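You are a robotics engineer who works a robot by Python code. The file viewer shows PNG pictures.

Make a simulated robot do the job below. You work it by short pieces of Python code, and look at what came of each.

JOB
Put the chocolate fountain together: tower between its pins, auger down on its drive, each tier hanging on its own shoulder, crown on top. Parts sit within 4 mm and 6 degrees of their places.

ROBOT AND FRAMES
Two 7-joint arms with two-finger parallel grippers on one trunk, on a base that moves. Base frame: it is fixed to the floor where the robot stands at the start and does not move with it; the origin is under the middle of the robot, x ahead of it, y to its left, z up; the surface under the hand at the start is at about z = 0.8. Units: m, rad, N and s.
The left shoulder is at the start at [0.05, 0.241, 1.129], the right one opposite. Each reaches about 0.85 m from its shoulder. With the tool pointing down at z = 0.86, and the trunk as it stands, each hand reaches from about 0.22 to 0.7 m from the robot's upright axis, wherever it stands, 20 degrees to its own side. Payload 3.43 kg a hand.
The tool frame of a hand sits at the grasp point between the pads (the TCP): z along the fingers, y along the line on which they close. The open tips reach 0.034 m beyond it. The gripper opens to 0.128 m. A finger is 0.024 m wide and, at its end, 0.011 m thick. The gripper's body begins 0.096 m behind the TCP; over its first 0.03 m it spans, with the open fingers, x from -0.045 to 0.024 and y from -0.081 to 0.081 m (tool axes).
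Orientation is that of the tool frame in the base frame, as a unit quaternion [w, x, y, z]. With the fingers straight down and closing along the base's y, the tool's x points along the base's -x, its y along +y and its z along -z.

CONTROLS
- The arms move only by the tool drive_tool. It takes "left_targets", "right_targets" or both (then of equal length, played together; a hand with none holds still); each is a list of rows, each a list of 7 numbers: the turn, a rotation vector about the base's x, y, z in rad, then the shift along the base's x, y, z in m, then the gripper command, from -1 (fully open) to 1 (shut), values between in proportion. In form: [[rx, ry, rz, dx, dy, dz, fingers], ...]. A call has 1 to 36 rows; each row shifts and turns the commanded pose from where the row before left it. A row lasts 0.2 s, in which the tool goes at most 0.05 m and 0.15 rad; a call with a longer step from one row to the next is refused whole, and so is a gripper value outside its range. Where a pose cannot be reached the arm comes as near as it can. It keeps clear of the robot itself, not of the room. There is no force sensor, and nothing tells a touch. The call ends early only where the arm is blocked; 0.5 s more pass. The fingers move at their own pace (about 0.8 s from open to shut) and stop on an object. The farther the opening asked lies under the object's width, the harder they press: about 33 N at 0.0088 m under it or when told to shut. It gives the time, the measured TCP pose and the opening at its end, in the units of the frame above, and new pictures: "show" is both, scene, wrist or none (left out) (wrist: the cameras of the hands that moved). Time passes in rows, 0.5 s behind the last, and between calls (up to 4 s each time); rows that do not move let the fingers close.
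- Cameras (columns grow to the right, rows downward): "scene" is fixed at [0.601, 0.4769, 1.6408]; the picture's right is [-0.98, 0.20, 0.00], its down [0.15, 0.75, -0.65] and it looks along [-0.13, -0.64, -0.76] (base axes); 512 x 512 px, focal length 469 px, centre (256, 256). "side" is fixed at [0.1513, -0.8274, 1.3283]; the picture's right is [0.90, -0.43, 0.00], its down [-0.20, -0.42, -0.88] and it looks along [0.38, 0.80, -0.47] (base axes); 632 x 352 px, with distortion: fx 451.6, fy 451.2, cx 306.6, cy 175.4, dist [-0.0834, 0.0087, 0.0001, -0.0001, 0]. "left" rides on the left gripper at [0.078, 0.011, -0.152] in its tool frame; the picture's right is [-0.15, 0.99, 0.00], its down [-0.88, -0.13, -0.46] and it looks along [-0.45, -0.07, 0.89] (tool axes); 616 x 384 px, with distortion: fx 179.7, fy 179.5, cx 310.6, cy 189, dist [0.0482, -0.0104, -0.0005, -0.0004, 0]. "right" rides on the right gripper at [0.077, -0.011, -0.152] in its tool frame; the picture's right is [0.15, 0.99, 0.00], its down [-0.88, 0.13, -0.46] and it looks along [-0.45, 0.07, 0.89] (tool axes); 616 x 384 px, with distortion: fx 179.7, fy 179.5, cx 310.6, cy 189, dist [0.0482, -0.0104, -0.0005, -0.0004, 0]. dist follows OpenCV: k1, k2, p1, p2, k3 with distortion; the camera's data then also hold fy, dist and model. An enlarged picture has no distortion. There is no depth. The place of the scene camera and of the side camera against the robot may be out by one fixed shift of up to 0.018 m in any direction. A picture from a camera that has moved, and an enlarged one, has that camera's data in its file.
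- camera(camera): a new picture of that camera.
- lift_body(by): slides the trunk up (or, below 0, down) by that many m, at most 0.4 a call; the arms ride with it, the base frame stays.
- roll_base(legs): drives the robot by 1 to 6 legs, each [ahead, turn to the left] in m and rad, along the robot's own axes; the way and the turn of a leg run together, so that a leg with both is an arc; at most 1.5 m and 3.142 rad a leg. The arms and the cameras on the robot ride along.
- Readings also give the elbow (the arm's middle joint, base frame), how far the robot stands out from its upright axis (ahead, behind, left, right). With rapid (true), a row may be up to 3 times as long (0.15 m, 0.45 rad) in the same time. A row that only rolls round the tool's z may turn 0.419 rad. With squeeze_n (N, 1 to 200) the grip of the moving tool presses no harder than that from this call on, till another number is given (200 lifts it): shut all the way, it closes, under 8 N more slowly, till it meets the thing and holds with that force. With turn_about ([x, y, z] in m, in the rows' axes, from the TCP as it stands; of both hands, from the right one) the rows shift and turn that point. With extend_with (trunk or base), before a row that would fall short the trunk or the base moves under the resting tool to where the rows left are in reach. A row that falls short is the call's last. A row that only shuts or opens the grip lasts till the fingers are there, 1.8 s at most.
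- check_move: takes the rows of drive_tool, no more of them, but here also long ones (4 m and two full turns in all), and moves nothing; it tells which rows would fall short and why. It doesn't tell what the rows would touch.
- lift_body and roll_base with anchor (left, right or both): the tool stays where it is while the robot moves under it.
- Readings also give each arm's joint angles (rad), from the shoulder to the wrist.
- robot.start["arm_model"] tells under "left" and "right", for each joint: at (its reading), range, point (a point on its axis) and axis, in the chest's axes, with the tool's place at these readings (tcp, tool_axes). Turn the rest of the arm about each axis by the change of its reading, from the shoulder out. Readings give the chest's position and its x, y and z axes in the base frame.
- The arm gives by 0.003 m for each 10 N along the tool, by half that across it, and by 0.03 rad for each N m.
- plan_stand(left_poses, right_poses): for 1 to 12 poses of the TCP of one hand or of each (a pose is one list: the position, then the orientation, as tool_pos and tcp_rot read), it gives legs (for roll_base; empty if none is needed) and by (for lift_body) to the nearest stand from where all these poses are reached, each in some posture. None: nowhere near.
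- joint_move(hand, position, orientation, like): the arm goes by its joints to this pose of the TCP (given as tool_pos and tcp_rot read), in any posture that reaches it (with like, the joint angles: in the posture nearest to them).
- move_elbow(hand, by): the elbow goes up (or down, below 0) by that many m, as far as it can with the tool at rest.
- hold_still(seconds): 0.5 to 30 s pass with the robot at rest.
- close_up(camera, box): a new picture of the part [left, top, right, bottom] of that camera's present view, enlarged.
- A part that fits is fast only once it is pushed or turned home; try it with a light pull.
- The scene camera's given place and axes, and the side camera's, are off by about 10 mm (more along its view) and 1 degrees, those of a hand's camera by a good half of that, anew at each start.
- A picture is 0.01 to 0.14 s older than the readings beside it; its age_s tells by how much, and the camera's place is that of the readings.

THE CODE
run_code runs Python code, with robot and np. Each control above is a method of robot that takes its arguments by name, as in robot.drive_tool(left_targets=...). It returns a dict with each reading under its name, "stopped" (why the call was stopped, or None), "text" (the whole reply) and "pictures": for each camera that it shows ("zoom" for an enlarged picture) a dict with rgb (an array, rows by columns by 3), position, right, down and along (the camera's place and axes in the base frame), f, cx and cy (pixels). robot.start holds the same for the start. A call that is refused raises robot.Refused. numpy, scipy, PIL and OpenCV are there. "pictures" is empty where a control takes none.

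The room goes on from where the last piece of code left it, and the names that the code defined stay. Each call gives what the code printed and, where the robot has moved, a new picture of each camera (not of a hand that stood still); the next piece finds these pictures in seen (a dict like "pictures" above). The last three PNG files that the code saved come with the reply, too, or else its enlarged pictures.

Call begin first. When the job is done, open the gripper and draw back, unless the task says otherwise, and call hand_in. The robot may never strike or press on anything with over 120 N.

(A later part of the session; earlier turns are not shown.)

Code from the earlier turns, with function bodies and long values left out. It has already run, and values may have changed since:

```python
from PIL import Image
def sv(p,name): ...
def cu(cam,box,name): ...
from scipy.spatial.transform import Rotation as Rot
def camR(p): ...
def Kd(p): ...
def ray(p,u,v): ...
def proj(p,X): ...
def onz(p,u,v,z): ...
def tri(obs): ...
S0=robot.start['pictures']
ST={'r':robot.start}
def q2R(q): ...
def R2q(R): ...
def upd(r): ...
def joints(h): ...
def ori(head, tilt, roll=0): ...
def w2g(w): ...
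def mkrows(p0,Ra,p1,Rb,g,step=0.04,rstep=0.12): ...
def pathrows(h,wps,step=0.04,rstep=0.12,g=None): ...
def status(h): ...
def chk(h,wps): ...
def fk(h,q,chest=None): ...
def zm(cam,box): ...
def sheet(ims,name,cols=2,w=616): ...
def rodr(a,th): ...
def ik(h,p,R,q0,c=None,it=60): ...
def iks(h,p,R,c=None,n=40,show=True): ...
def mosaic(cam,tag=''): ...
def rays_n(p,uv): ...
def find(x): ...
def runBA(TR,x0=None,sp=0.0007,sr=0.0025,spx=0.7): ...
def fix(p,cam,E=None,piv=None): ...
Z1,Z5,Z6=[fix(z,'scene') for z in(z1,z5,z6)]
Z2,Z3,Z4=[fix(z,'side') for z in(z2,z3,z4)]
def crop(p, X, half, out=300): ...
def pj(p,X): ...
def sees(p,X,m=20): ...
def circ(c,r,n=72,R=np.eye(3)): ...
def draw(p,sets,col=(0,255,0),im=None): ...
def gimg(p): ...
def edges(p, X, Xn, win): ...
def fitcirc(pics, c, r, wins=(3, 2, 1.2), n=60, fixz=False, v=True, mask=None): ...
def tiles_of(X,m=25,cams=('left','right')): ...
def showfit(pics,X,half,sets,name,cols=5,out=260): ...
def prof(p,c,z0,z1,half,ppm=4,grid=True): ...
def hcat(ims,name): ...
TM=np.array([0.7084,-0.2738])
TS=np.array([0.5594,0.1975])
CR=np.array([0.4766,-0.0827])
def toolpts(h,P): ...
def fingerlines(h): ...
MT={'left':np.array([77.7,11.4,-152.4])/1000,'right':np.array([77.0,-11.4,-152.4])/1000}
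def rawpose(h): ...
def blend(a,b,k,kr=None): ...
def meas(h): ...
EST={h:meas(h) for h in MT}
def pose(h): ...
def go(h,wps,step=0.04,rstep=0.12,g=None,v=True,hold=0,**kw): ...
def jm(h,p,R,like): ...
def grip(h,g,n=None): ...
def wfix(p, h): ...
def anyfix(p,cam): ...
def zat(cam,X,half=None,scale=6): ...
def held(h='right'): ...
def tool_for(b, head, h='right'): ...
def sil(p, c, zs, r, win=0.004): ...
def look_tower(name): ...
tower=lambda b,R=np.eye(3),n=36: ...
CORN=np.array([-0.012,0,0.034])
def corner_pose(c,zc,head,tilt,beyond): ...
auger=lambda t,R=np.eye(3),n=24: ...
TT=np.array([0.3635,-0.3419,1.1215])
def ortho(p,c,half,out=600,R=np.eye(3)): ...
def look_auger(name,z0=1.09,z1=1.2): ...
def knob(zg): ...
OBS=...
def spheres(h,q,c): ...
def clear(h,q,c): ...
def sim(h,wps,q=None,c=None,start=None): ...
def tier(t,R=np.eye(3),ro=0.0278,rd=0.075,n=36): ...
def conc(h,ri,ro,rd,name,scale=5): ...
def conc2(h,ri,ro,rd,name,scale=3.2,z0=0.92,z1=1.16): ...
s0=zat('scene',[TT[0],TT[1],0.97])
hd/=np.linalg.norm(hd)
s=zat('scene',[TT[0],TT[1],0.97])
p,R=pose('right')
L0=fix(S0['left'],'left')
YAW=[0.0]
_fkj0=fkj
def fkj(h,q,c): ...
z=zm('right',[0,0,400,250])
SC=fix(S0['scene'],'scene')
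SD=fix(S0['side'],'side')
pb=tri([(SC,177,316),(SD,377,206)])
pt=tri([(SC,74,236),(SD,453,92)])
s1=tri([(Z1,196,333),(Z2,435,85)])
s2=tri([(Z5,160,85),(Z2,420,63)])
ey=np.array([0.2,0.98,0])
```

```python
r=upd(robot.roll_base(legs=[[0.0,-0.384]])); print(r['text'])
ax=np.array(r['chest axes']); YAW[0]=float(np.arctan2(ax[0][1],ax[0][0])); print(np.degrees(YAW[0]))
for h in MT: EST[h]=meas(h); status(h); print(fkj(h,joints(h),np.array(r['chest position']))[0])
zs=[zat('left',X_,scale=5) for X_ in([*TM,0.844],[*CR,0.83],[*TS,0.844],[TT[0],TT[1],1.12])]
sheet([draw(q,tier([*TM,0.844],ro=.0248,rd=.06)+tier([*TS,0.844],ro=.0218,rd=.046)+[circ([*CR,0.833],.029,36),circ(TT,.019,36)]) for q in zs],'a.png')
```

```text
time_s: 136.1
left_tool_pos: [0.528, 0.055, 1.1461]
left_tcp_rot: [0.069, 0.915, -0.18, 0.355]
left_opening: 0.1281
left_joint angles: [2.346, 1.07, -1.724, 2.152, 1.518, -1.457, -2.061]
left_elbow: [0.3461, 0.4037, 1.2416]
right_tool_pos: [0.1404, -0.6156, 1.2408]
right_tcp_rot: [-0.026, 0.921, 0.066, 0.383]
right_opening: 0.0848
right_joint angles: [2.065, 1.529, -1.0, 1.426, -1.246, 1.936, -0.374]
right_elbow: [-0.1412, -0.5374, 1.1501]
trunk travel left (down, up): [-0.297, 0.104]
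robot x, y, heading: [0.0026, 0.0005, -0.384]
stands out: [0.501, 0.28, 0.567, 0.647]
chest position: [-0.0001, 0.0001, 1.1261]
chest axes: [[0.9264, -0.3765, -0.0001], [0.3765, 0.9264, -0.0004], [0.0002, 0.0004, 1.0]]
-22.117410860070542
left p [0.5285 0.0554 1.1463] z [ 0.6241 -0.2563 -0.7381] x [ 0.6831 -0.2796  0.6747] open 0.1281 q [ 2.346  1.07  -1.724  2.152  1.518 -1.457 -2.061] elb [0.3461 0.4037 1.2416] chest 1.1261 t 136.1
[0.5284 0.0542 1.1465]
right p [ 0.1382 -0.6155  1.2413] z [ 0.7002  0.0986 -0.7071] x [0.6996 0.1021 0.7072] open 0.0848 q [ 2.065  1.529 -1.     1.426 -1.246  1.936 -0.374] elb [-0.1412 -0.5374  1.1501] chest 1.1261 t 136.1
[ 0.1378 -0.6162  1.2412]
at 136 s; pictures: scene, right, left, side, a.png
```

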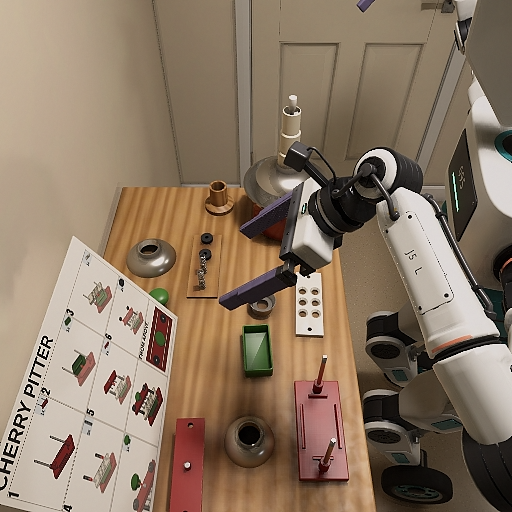

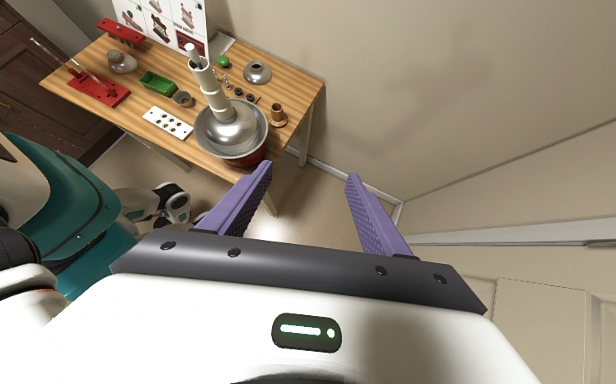

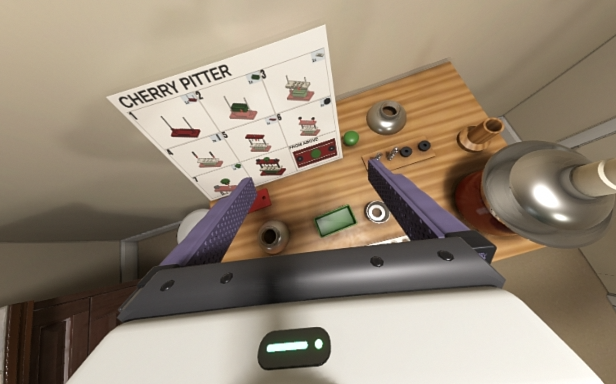

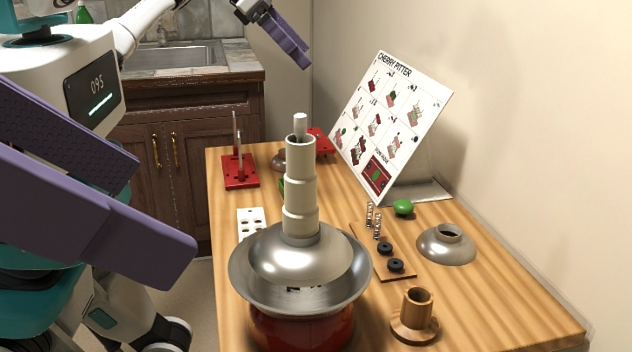

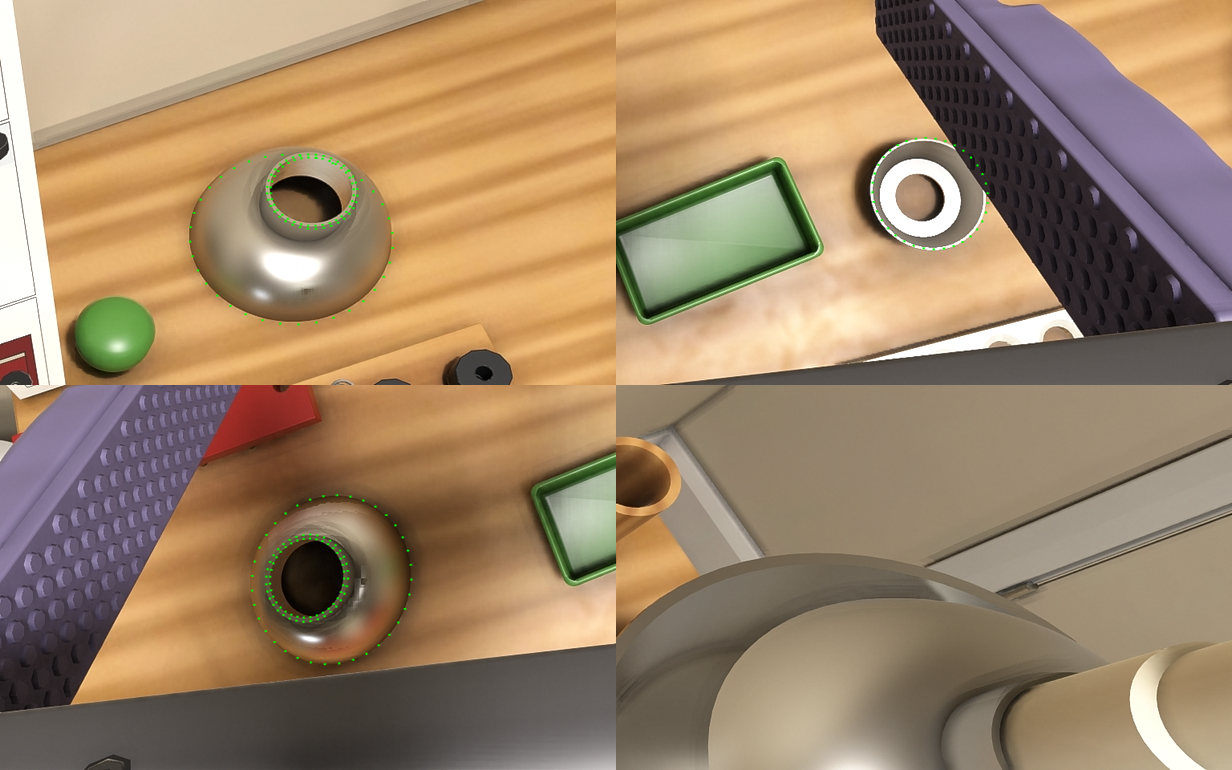

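```python
pM,RM=corner_pose(TM,0.8325,-37,45,0)
wps=[(np.array([0.58,-0.16,1.12]),RM),(pM+[-0.03,0,0.15],RM)]
a=chk('left',wps+[(pM+[0,0,0.07],RM),(pM,RM)])
def cl(h): print('clear %.3f %s %s'%clear(h,joints(h),ST['r']['chest position']))
if 'every row' in a['text']:
    go('left',wps,g=w2g(0.08),step=0.03); cl('left')
    sim('left',[(pM+[0,0,0.07],RM),(pM,RM)])
```

```text
every row is in reach
left p [ 0.6642 -0.2652  1.015 ] z [ 0.5613 -0.425  -0.7102] x [ 0.5659 -0.4291  0.704 ] open 0.0797 q [ 1.808  0.154 -1.799  1.084  1.318 -0.922 -2.306] elb [0.4289 0.1189 1.1931] chest 1.1248 t 139.4
   meas-target mm [-2.9 -1.2 -0. ] deg [ 0.28  0.31 -0.25]
clear 0.146 body sign9_0
  to [ 0.696 -0.264  0.935] q [ 1.65  0.11 -1.85  0.93  1.27 -0.77 -2.35] elb [0.43 0.1  1.15] clear 0.085 body sign7_0
  to [ 0.696 -0.264  0.865] q [ 1.54  0.08 -1.9   0.86  1.18 -0.67 -2.29] elb [0.43 0.09 1.11] clear 0.035 lump spring1
at 139 s; pictures: scene, left, side
```

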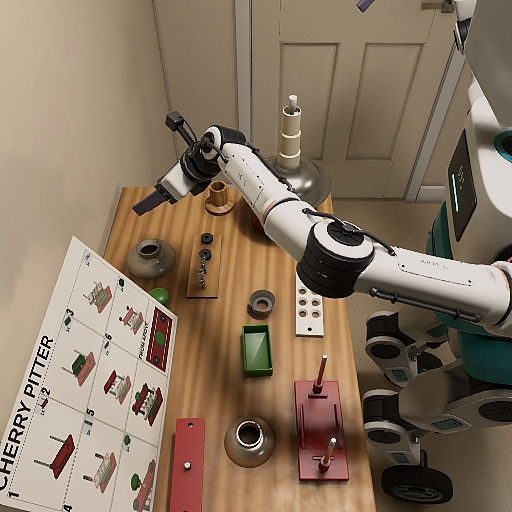

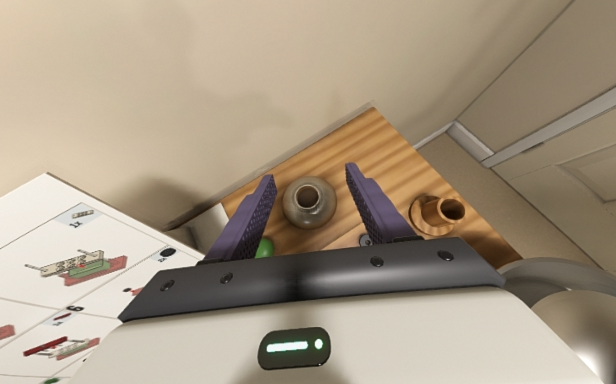

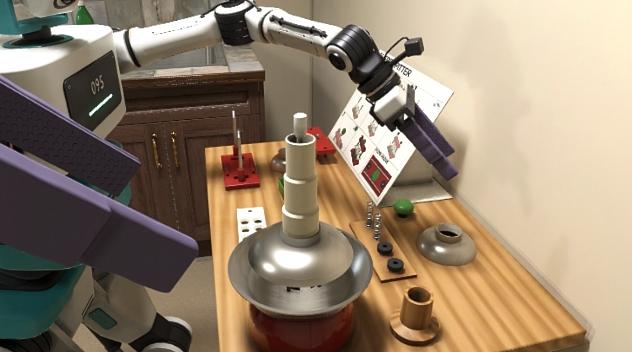

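```python
go('left',[(pM+[0,0,0.08],RM),(pM+[0,0,0.03],RM)],step=0.02); cl('left')
z=zat('left',[*TM,0.844],scale=4.5); s=zat('scene',[*TM,0.844]); d=zat('side',[*TM,0.86],0.07)
x=fitcirc([z],[*TM,0.844],0.0225,wins=(2,1,0.7),fixz=True); TMw=x[:2]
sheet([draw(q,tier([*TMw,0.844],ro=.0245,rd=.06)+[fingerlines('left')]) for q in(z,d,s)],'a.png')
```

```text
left p [ 0.6964 -0.2645  0.8947] z [ 0.5673 -0.4271 -0.7041] x [ 0.5639 -0.4216  0.7101] open 0.0797 q [ 1.588  0.099 -1.876  0.908  1.197 -0.71  -2.292] elb [0.4302 0.0993 1.1243] chest 1.1245 t 141.1
   meas-target mm [ 0.7 -0.1 -0.6] deg [-0.37 -0.23  0.2 ]
clear 0.063 lump spring1
c [ 0.7095 -0.2749  0.844 ] r 0.0225 med mm 0.01 n 61
at 141 s; pictures: scene, left, side, a.png
```

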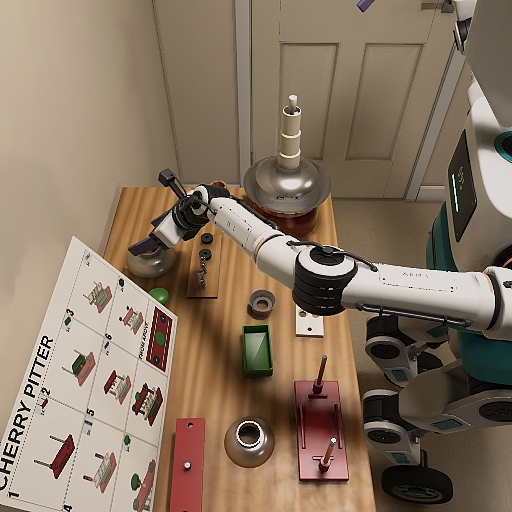

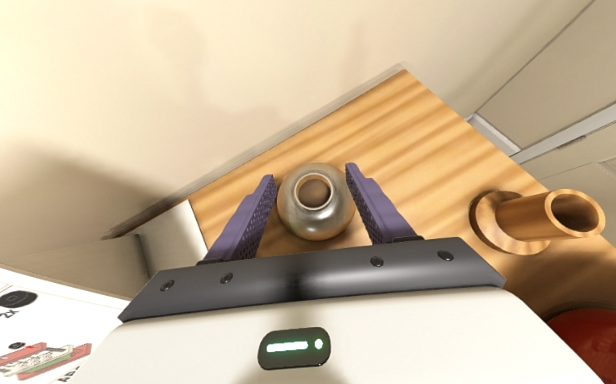

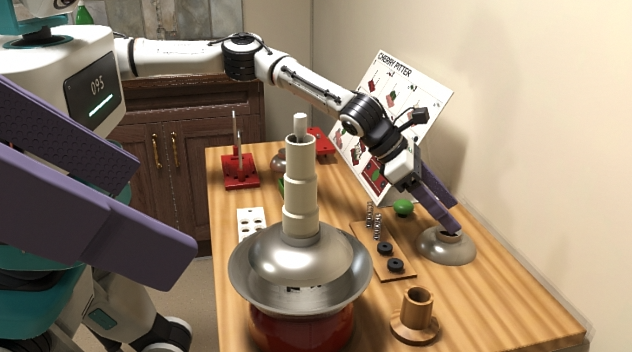

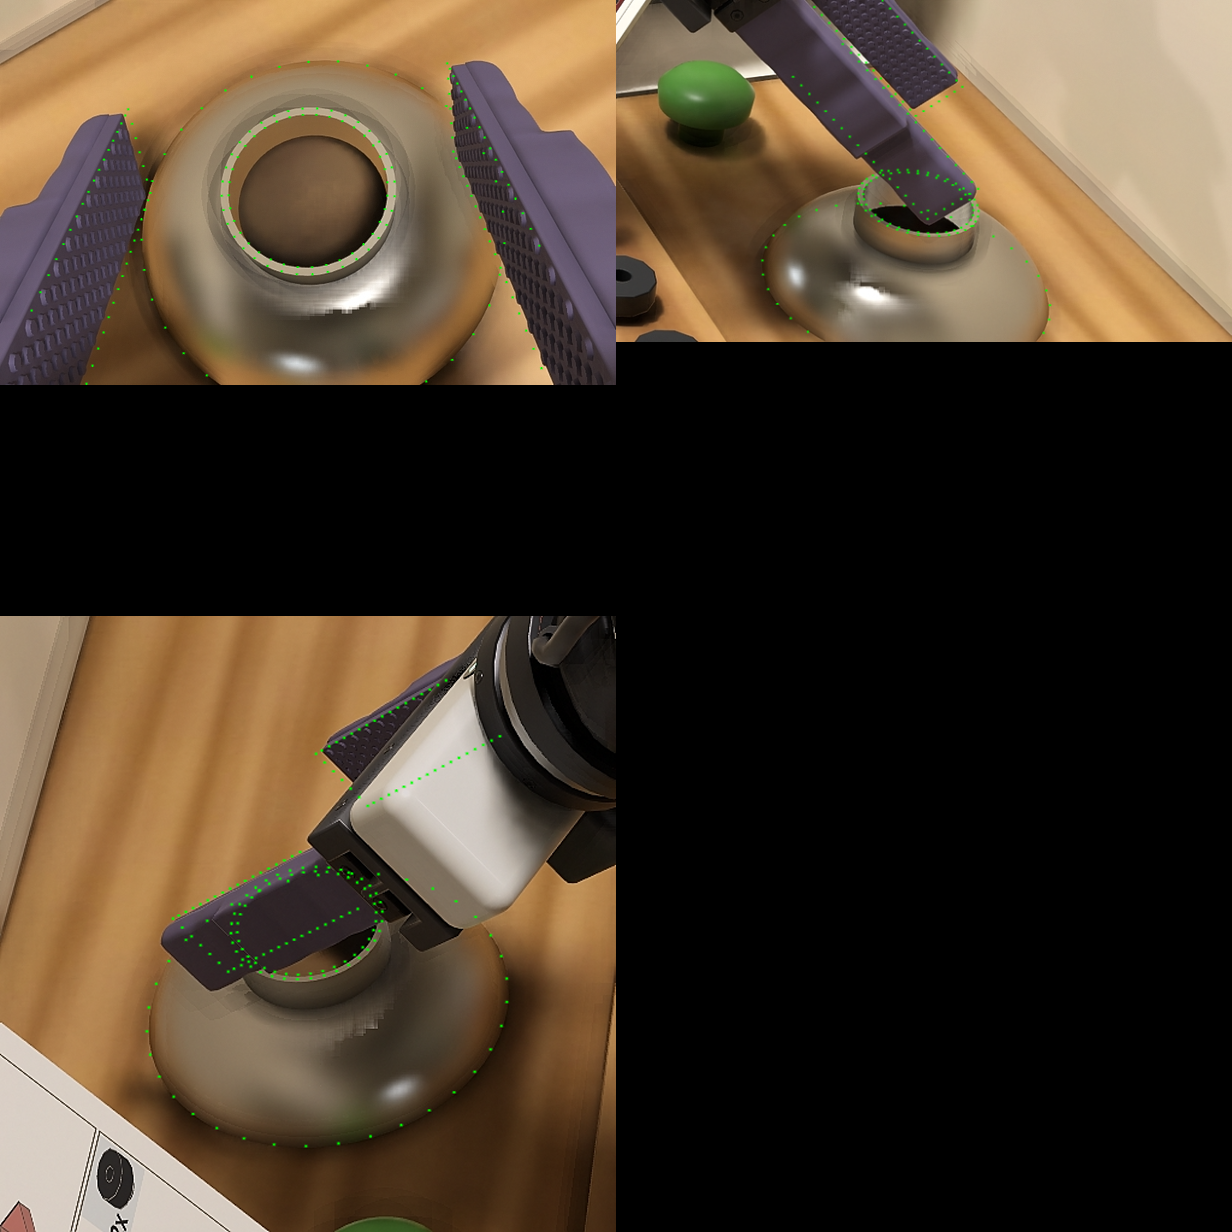

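```python
pM,RM=corner_pose(TMw,0.832,-37,45,0.001); pM=pM+RM[:,1]*0.0007
go('left',[(pM,RM)],step=0.01,g=w2g(0.066)); cl('left')
z=zat('left',[*TM,0.844],scale=4.5); d=zat('side',[*TM,0.86],0.05)
x=fitcirc([z],[*TMw,0.844],0.0225,wins=(2,1,0.7),fixz=True); p,R=pose('left'); print('collar top rel. corner',(x[:3]-(p+R@CORN))*1000,'tool y',(x[:3]-p)@R[:,1]*1000)
sheet([draw(q,tier(x[:3],ro=.0245,rd=.06)+[fingerlines('left')]) for q in(z,d)],'a.png')
```

```text
left p [ 0.6979 -0.2669  0.8645] z [ 0.5654 -0.4254 -0.7067] x [ 0.5631 -0.4269  0.7075] open 0.0656 q [ 1.529  0.068 -1.881  0.84   1.18  -0.67  -2.314] elb [0.4259 0.0883 1.105 ] chest 1.1245 t 142.2
   meas-target mm [ 1.1 -0.4  0.1] deg [ 0.13 -0.19 -0.12]
clear 0.036 lump spring1
c [ 0.7095 -0.2748  0.844 ] r 0.0225 med mm 0.03 n 61
collar top rel. corner [-0.836   1.4331 11.9689] tool y -0.6621947715603227
at 142 s; pictures: scene, left, side, a.png
```

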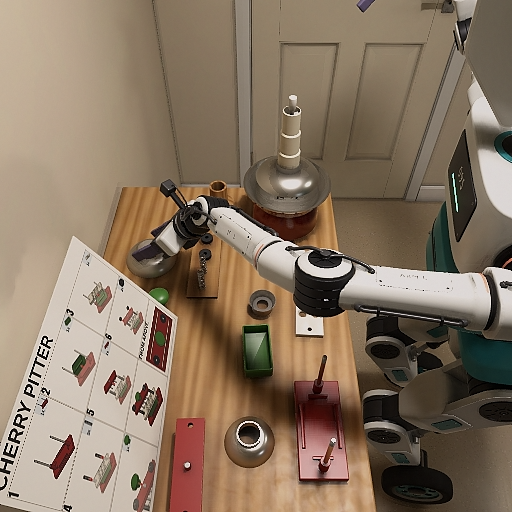

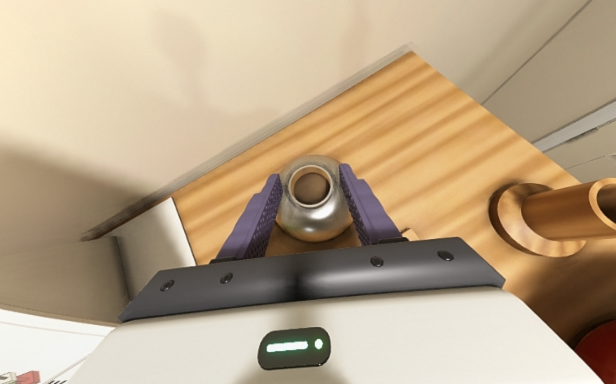

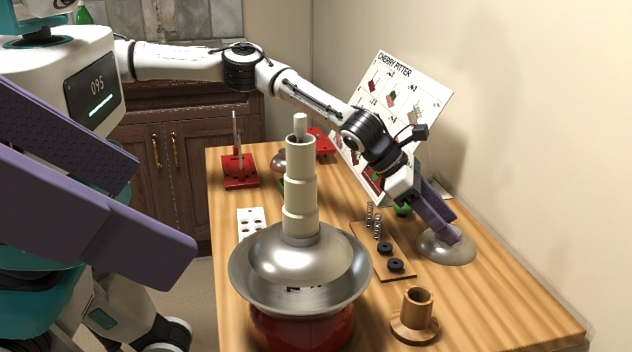

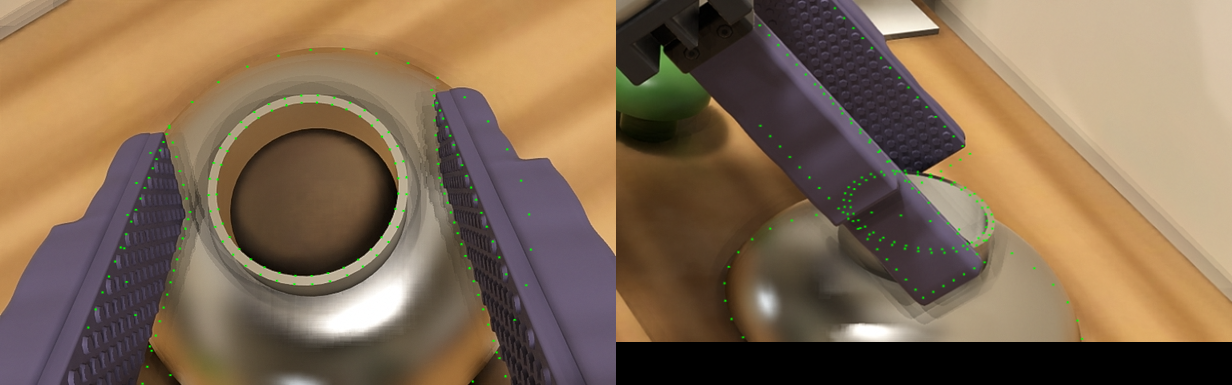

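```python
grip('left',w2g(0.056)); grip('left',1.0,n=40)
z0=zat('left',[*TMw,0.844],scale=3.8); x=fitcirc([z0],[*TMw,0.844],0.0225,wins=(1.5,1,0.7),fixz=True)
p,R=pose('left'); HB=(x[:3]-p)@R; HR=R.T.copy(); tM=lambda t,R=np.eye(3):tier(t,R,.0245,.06); i0=draw(z0,tM(*held('left')))
go('left',[(p+[0,0,0.025],None)],step=0.008)
t,Rh=held('left'); z=zat('left',t,scale=3.8); d=zat('side',t,0.05)
sheet([i0,draw(z,tM(t,Rh)),draw(d,tM(t,Rh))],'a.png')
wps=[tool_for([0.70,-0.27,0.96],-37,'left'),tool_for([0.58,-0.24,1.215],-45,'left'),tool_for([TT[0],TT[1],1.215],-55,'left')]
sim('left',wps+[tool_for([TT[0],TT[1],1.037],-55,'left')])
a=chk('left',wps+[tool_for([TT[0],TT[1],1.037],-55,'left')])
```

```text
left opening 0.0558 t 143.0
left opening 0.0491 t 144.2
c [ 0.7092 -0.2752  0.844 ] r 0.0225 med mm 0.04 n 60
left p [ 0.6981 -0.267   0.8896] z [ 0.5657 -0.4259 -0.7061] x [ 0.5623 -0.4272  0.7081] open 0.0491 q [ 1.573  0.08  -1.873  0.869  1.213 -0.703 -2.328] elb [0.4246 0.0908 1.1221] chest 1.1249 t 145.6
   meas-target mm [ 0.6 -0.5  0.3] deg [-0.02 -0.09 -0.08]
  to [ 0.689 -0.262  0.981] q [ 1.73  0.14 -1.81  0.99  1.3  -0.85 -2.36] elb [0.43 0.11 1.17] clear 0.078 body sign6_0
  to [ 0.57  -0.23   1.236] q [ 2.17  0.25 -1.57  1.2   1.62 -1.26 -2.51] elb [0.39 0.16 1.3 ] clear 0.128 body sign9_0
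  to [ 0.355 -0.33   1.236] q [ 2.31 -0.04 -1.48  1.35  1.66 -1.28 -2.18] elb [0.34 0.09 1.33] clear 0.154 lump knob
  to [ 0.355 -0.33   1.058] q [ 2.12 -0.03 -1.73  1.72  1.31 -1.05 -1.77] elb [0.37 0.08 1.28] clear 0.047 body tower
every row is in reach
at 146 s; pictures: scene, left, side, a.png
```

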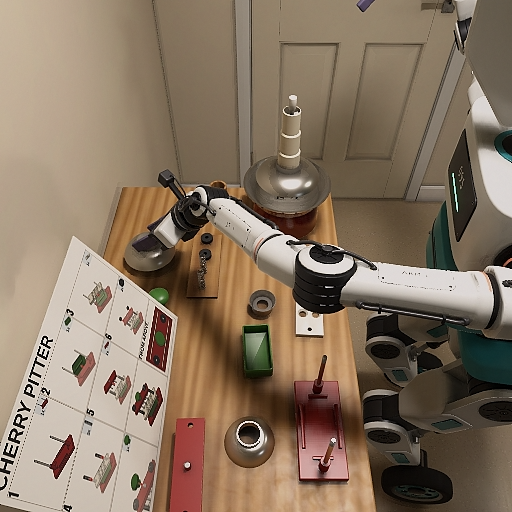

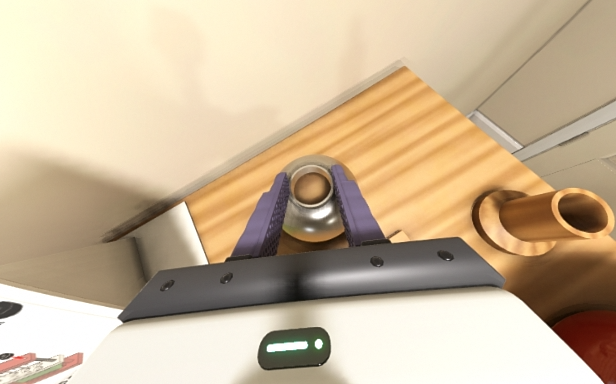

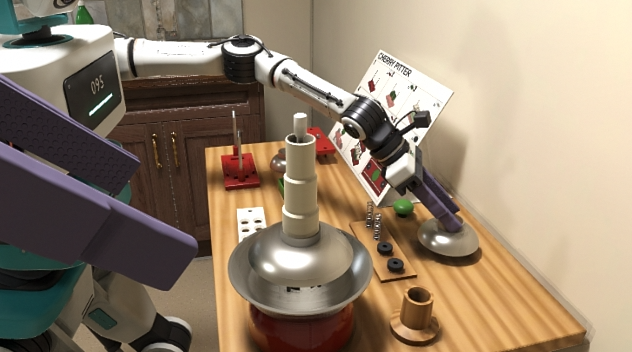

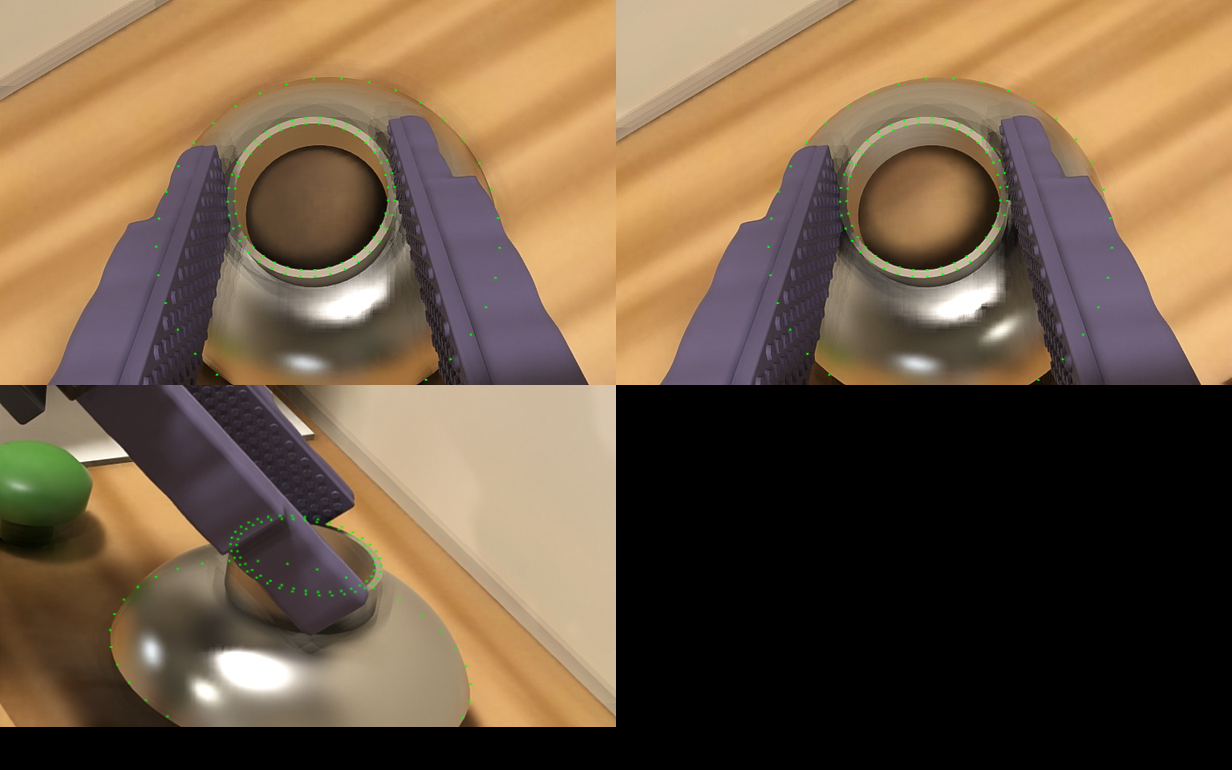

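```python
go('left',wps,step=0.025,rstep=0.08); cl('left')
t,Rh=held('left'); z=zat('left',t,scale=4); 
k=fitcirc([z],[TT[0],TT[1],1.1525],0.008,wins=(4,2,1),fixz=True); print('collar',t)
Image.fromarray(draw(z,tM(t,Rh)+[circ(k[:3],.008,18)])).save('a.png')
if np.linalg.norm(k[:2]-t[:2])<0.006:
    go('left',[tool_for([TT[0],TT[1],1.146],-55,'left')],step=0.012)
    a,b,z,s,d=conc('left',0.0225,0.0245,0.06,'b.png')
```

```text
left p [ 0.3549 -0.3304  1.2358] z [ 0.4043 -0.5782 -0.7087] x [ 0.4034 -0.5827  0.7055] open 0.0491 q [ 2.302 -0.045 -1.473  1.346  1.655 -1.288 -2.189] elb [0.3364 0.0855 1.3346] chest 1.1252 t 151.3
   meas-target mm [-0.6  0.   0.5] deg [ 0.26  0.12 -0.11]
clear 0.155 lump knob
c [ 0.3635 -0.3405  1.1525] r 0.0076 med mm 0.13 n 60
collar [ 0.3631 -0.3418  1.2152]
left p [ 0.3557 -0.3307  1.167 ] z [ 0.4049 -0.5791 -0.7076] x [ 0.4032 -0.5815  0.7066] open 0.0491 q [ 2.241 -0.012 -1.576  1.539  1.553 -1.173 -2.026] elb [0.3553 0.0896 1.3206] chest 1.1269 t 152.8
   meas-target mm [ 1.  -0.5  0.9] deg [ 0.13  0.08 -0.09]
wrist: collar [ 0.3639 -0.3422  1.1464  0.0225] tower [ 0.364  -0.342   1.1215  0.0169] diff mm [-0.1161 -0.1109 24.8921]
at 153 s; pictures: scene, left, side, a.png, b.png
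```

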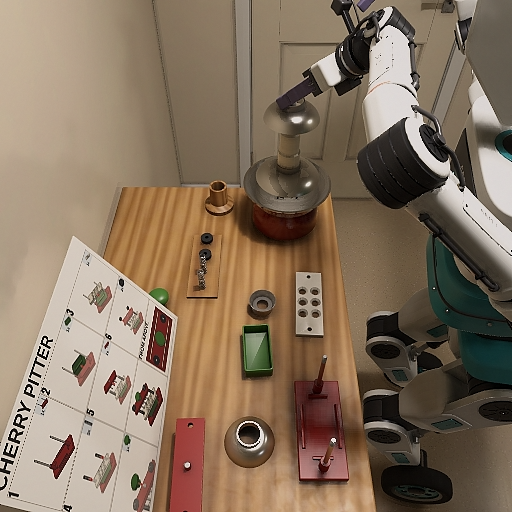

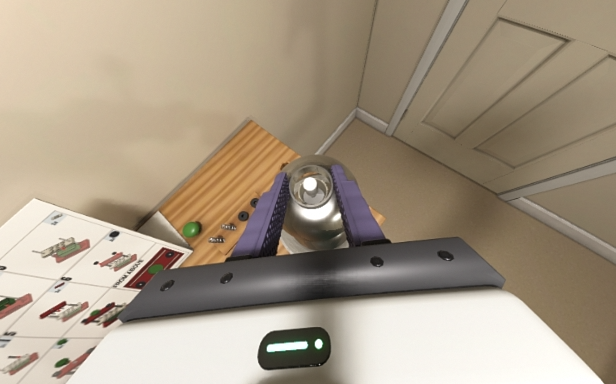

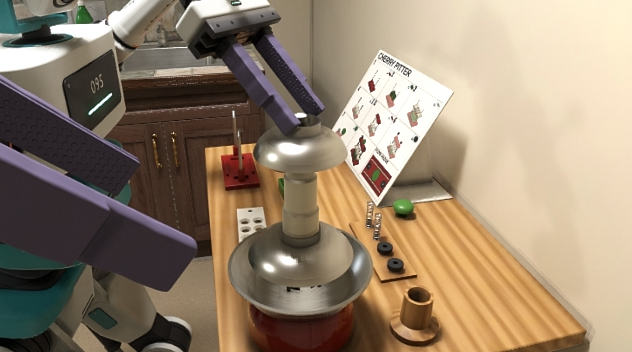

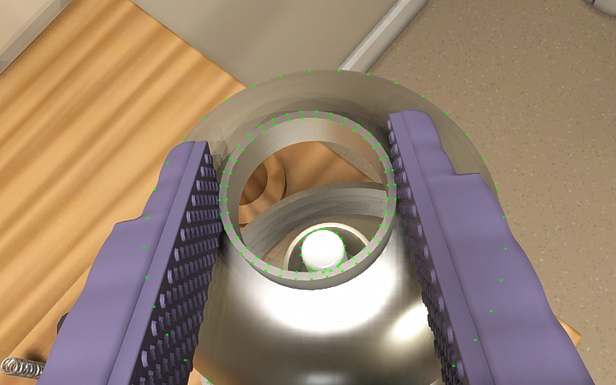

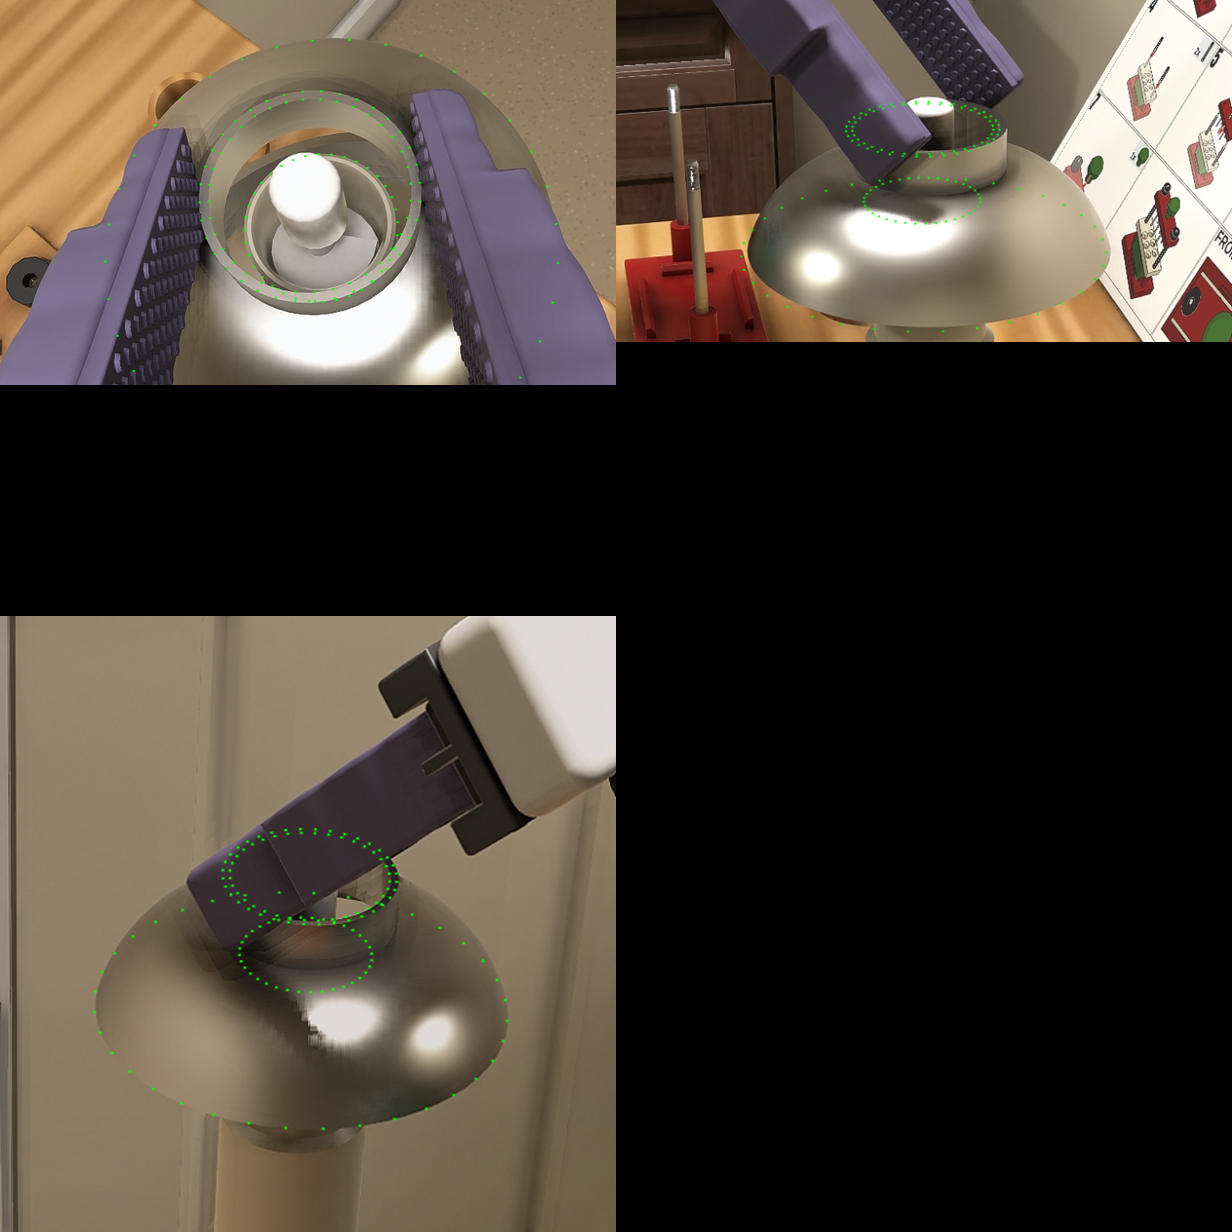

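```python
p,R=pose('left')
go('left',[(p+[0,0,-0.051],None)],step=0.01)
t,b=conc2('left',0.0225,0.0245,0.06,'a.png',scale=4,z0=0.97)
```

```text
left p [ 0.3555 -0.3308  1.116 ] z [ 0.4044 -0.5792 -0.7078] x [ 0.4034 -0.5816  0.7064] open 0.0491 q [ 2.178 -0.01  -1.639  1.639  1.442 -1.119 -1.909] elb [0.365  0.0872 1.3025] chest 1.1269 t 154.4
   meas-target mm [-0.6 -0.4  0.1] deg [ 0.    0.05 -0.03]
collar (model) [ 0.3637 -0.3423  1.0954] tower top (wrist) [ 0.3645 -0.3432  1.1215  0.0178] diff mm [-0.8897  0.9373] tilt deg [ 0.0695 -0.0633]
scene tower top (np.float64(-0.1), np.float64(18.8)) collar (np.float64(-0.35), np.float64(24.75)) dome (np.float64(0.1), np.float64(60.0))
side tower top (np.float64(1.6), np.float64(19.5)) collar (np.float64(-1.75), np.float64(25.85)) dome (np.float64(1.75), np.float64(60.25))
at 154 s; pictures: scene, left, side, a.png
```

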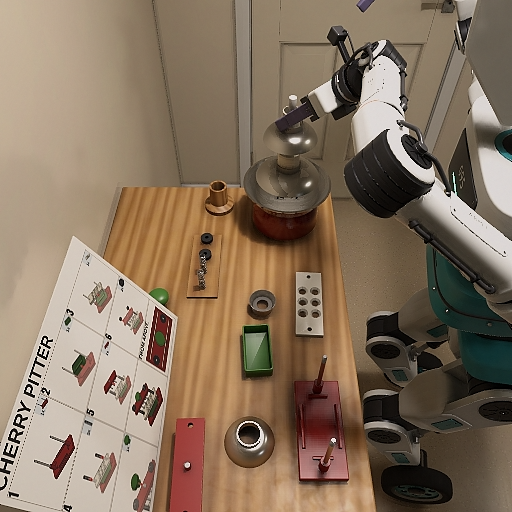

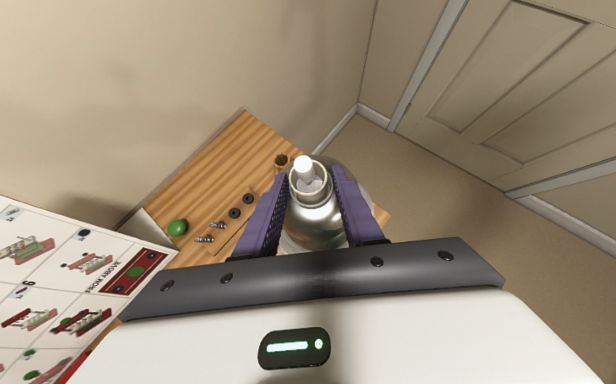

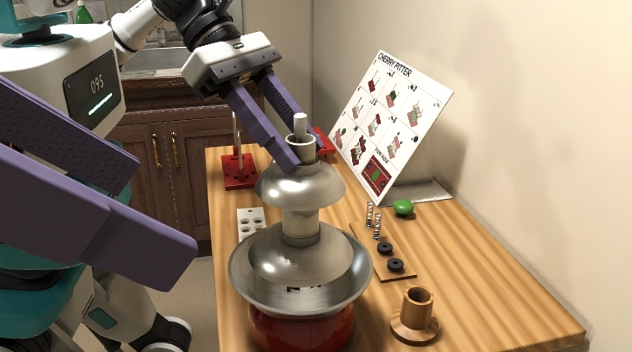

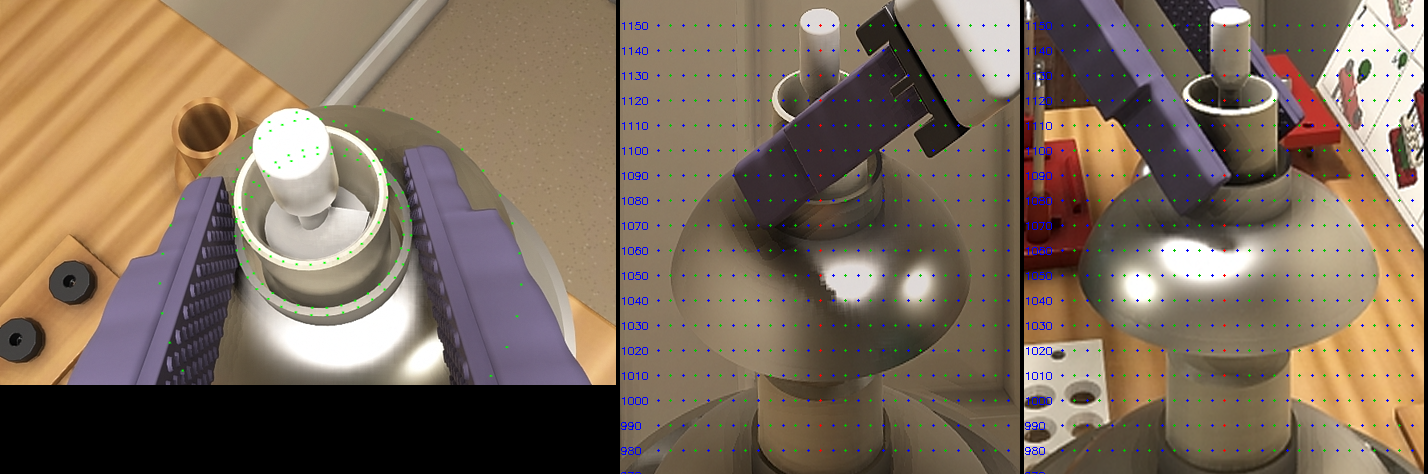

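```python
p,R=pose('left')
go('left',[(p+[0,0,-0.016],None)],step=0.004)
t,Rh=held('left'); z=zat('left',t,scale=5); i0=draw(z,tM(t,Rh)); print(t)
s=zat('side',[TT[0],TT[1],1.06],0.08); print('dome',sil(s,TT,t[2]-np.linspace(0.042,0.046,4),.06)[:2])
p,R=pose('left')
go('left',[(p+[0,0,-0.02],None)],step=0.005)
t,Rh=held('left'); z=zat('left',t,scale=5); i1=draw(z,tM(t,Rh)); print(t)
s=zat('scene',[TT[0],TT[1],1.05],0.11); d=zat('side',[TT[0],TT[1],1.05],0.11)
sheet([i0,i1],'a.png'); hcat([prof(q,TT,0.94,1.16,0.08,3) for q in(s,d)],'b.png')
```

```text
left p [ 0.3553 -0.3308  1.1001] z [ 0.4045 -0.5786 -0.7082] x [ 0.4037 -0.5819  0.706 ] open 0.0491 q [ 2.173 -0.014 -1.672  1.663  1.417 -1.089 -1.873] elb [0.3643 0.082  1.3015] chest 1.1251 t 155.7
   meas-target mm [-0.5  0.2  0.3] deg [0.07 0.02 0.04]
[ 0.3635 -0.3422  1.0795]
dome (np.float64(1.45), np.float64(60.05))
left p [ 0.3552 -0.3307  1.0803] z [ 0.4037 -0.5781 -0.7091] x [ 0.4038 -0.583   0.7051] open 0.0491 q [ 2.147 -0.019 -1.7    1.691  1.368 -1.072 -1.829] elb [0.37   0.0794 1.2925] chest 1.1251 t 157.2
   meas-target mm [-0.3  0.2  0.8] deg [ 0.14  0.07 -0.08]
[ 0.3634 -0.3421  1.0598]
at 157 s; pictures: scene, left, side, a.png, b.png
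```

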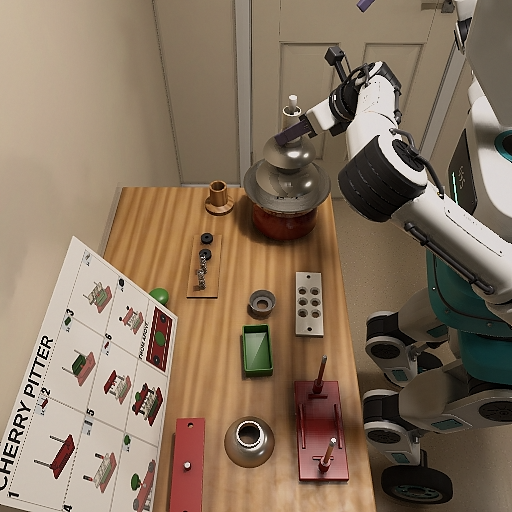

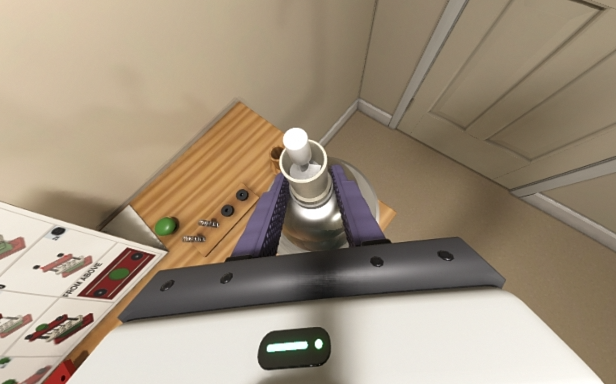

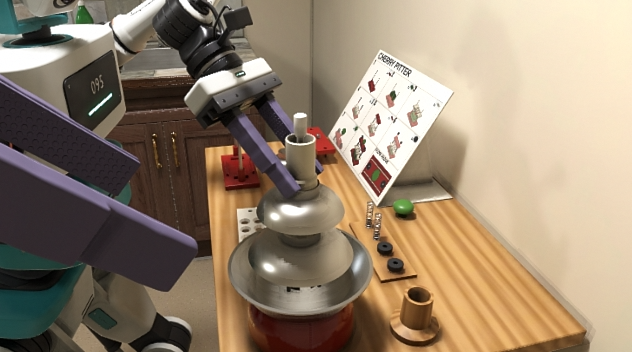

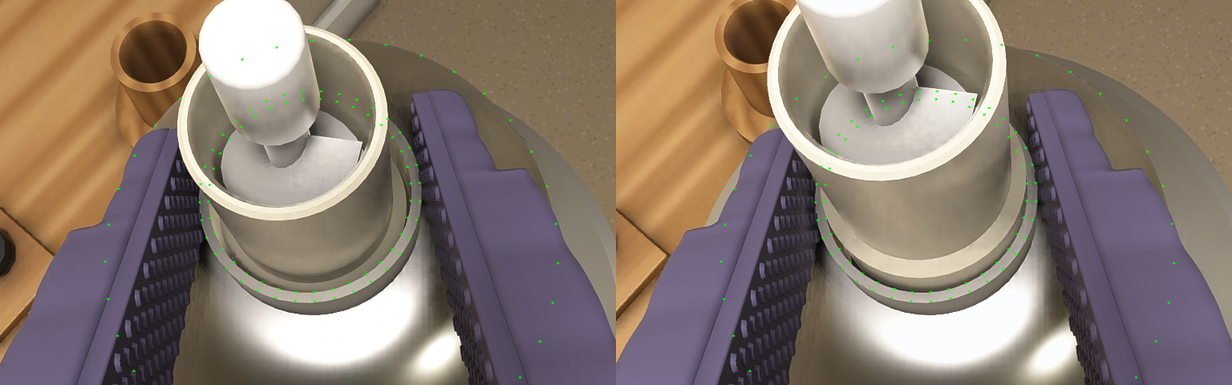

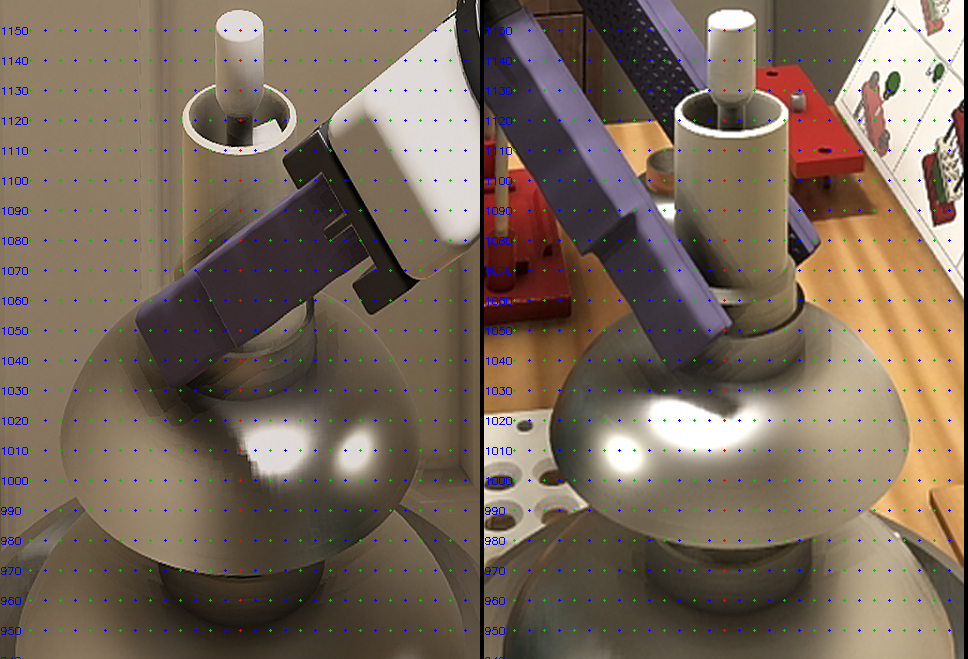

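```python
p,R=pose('left'); t,Rh=held('left')
go('left',[(p+[0,0,1.0392-t[2]],None)],step=0.005)
d0=zat('side',[TT[0],TT[1],1.02],0.08)
grip('left',w2g(0.057)); grip('left',w2g(0.08))
p,R=pose('left'); hd=np.array([R[0,2],R[1,2],0]); hd/=np.linalg.norm(hd)
go('left',[(p-hd*0.02+[0,0,0.02],None),(p-hd*0.08+[0,0,0.07],None)],step=0.02)
d=zat('side',[TT[0],TT[1],1.02],0.08); z=zat('left',[TT[0],TT[1],1.03],scale=3.5)
hcat([prof(q,TT,0.93,1.10,0.08,4) for q in(d0,d)],'a.png')
Image.fromarray(draw(z,tM([TT[0],TT[1],1.038]))).save('b.png')
```

```text
left p [ 0.3553 -0.3305  1.0598] z [ 0.4036 -0.5784 -0.7089] x [ 0.4028 -0.5833  0.7053] open 0.0491 q [ 2.117 -0.024 -1.731  1.719  1.311 -1.054 -1.78 ] elb [0.3759 0.079  1.2827] chest 1.1251 t 158.6
   meas-target mm [ 0.1  0.6 -0. ] deg [ 0.   -0.08 -0.1 ]
left opening 0.0573 t 159.5
left opening 0.08 t 160.5
left p [ 0.3098 -0.2649  1.1295] z [ 0.4056 -0.5788 -0.7074] x [ 0.4042 -0.5806  0.7068] open 0.08 q [ 2.283  0.117 -1.569  1.925  1.487 -1.189 -1.744] elb [0.3607 0.1308 1.3285] chest 1.1255 t 162.2
   meas-target mm [ 0.5  0.1 -0.4] deg [-0.22 -0.04  0.29]
at 162 s; pictures: scene, left, side, a.png, b.png
```

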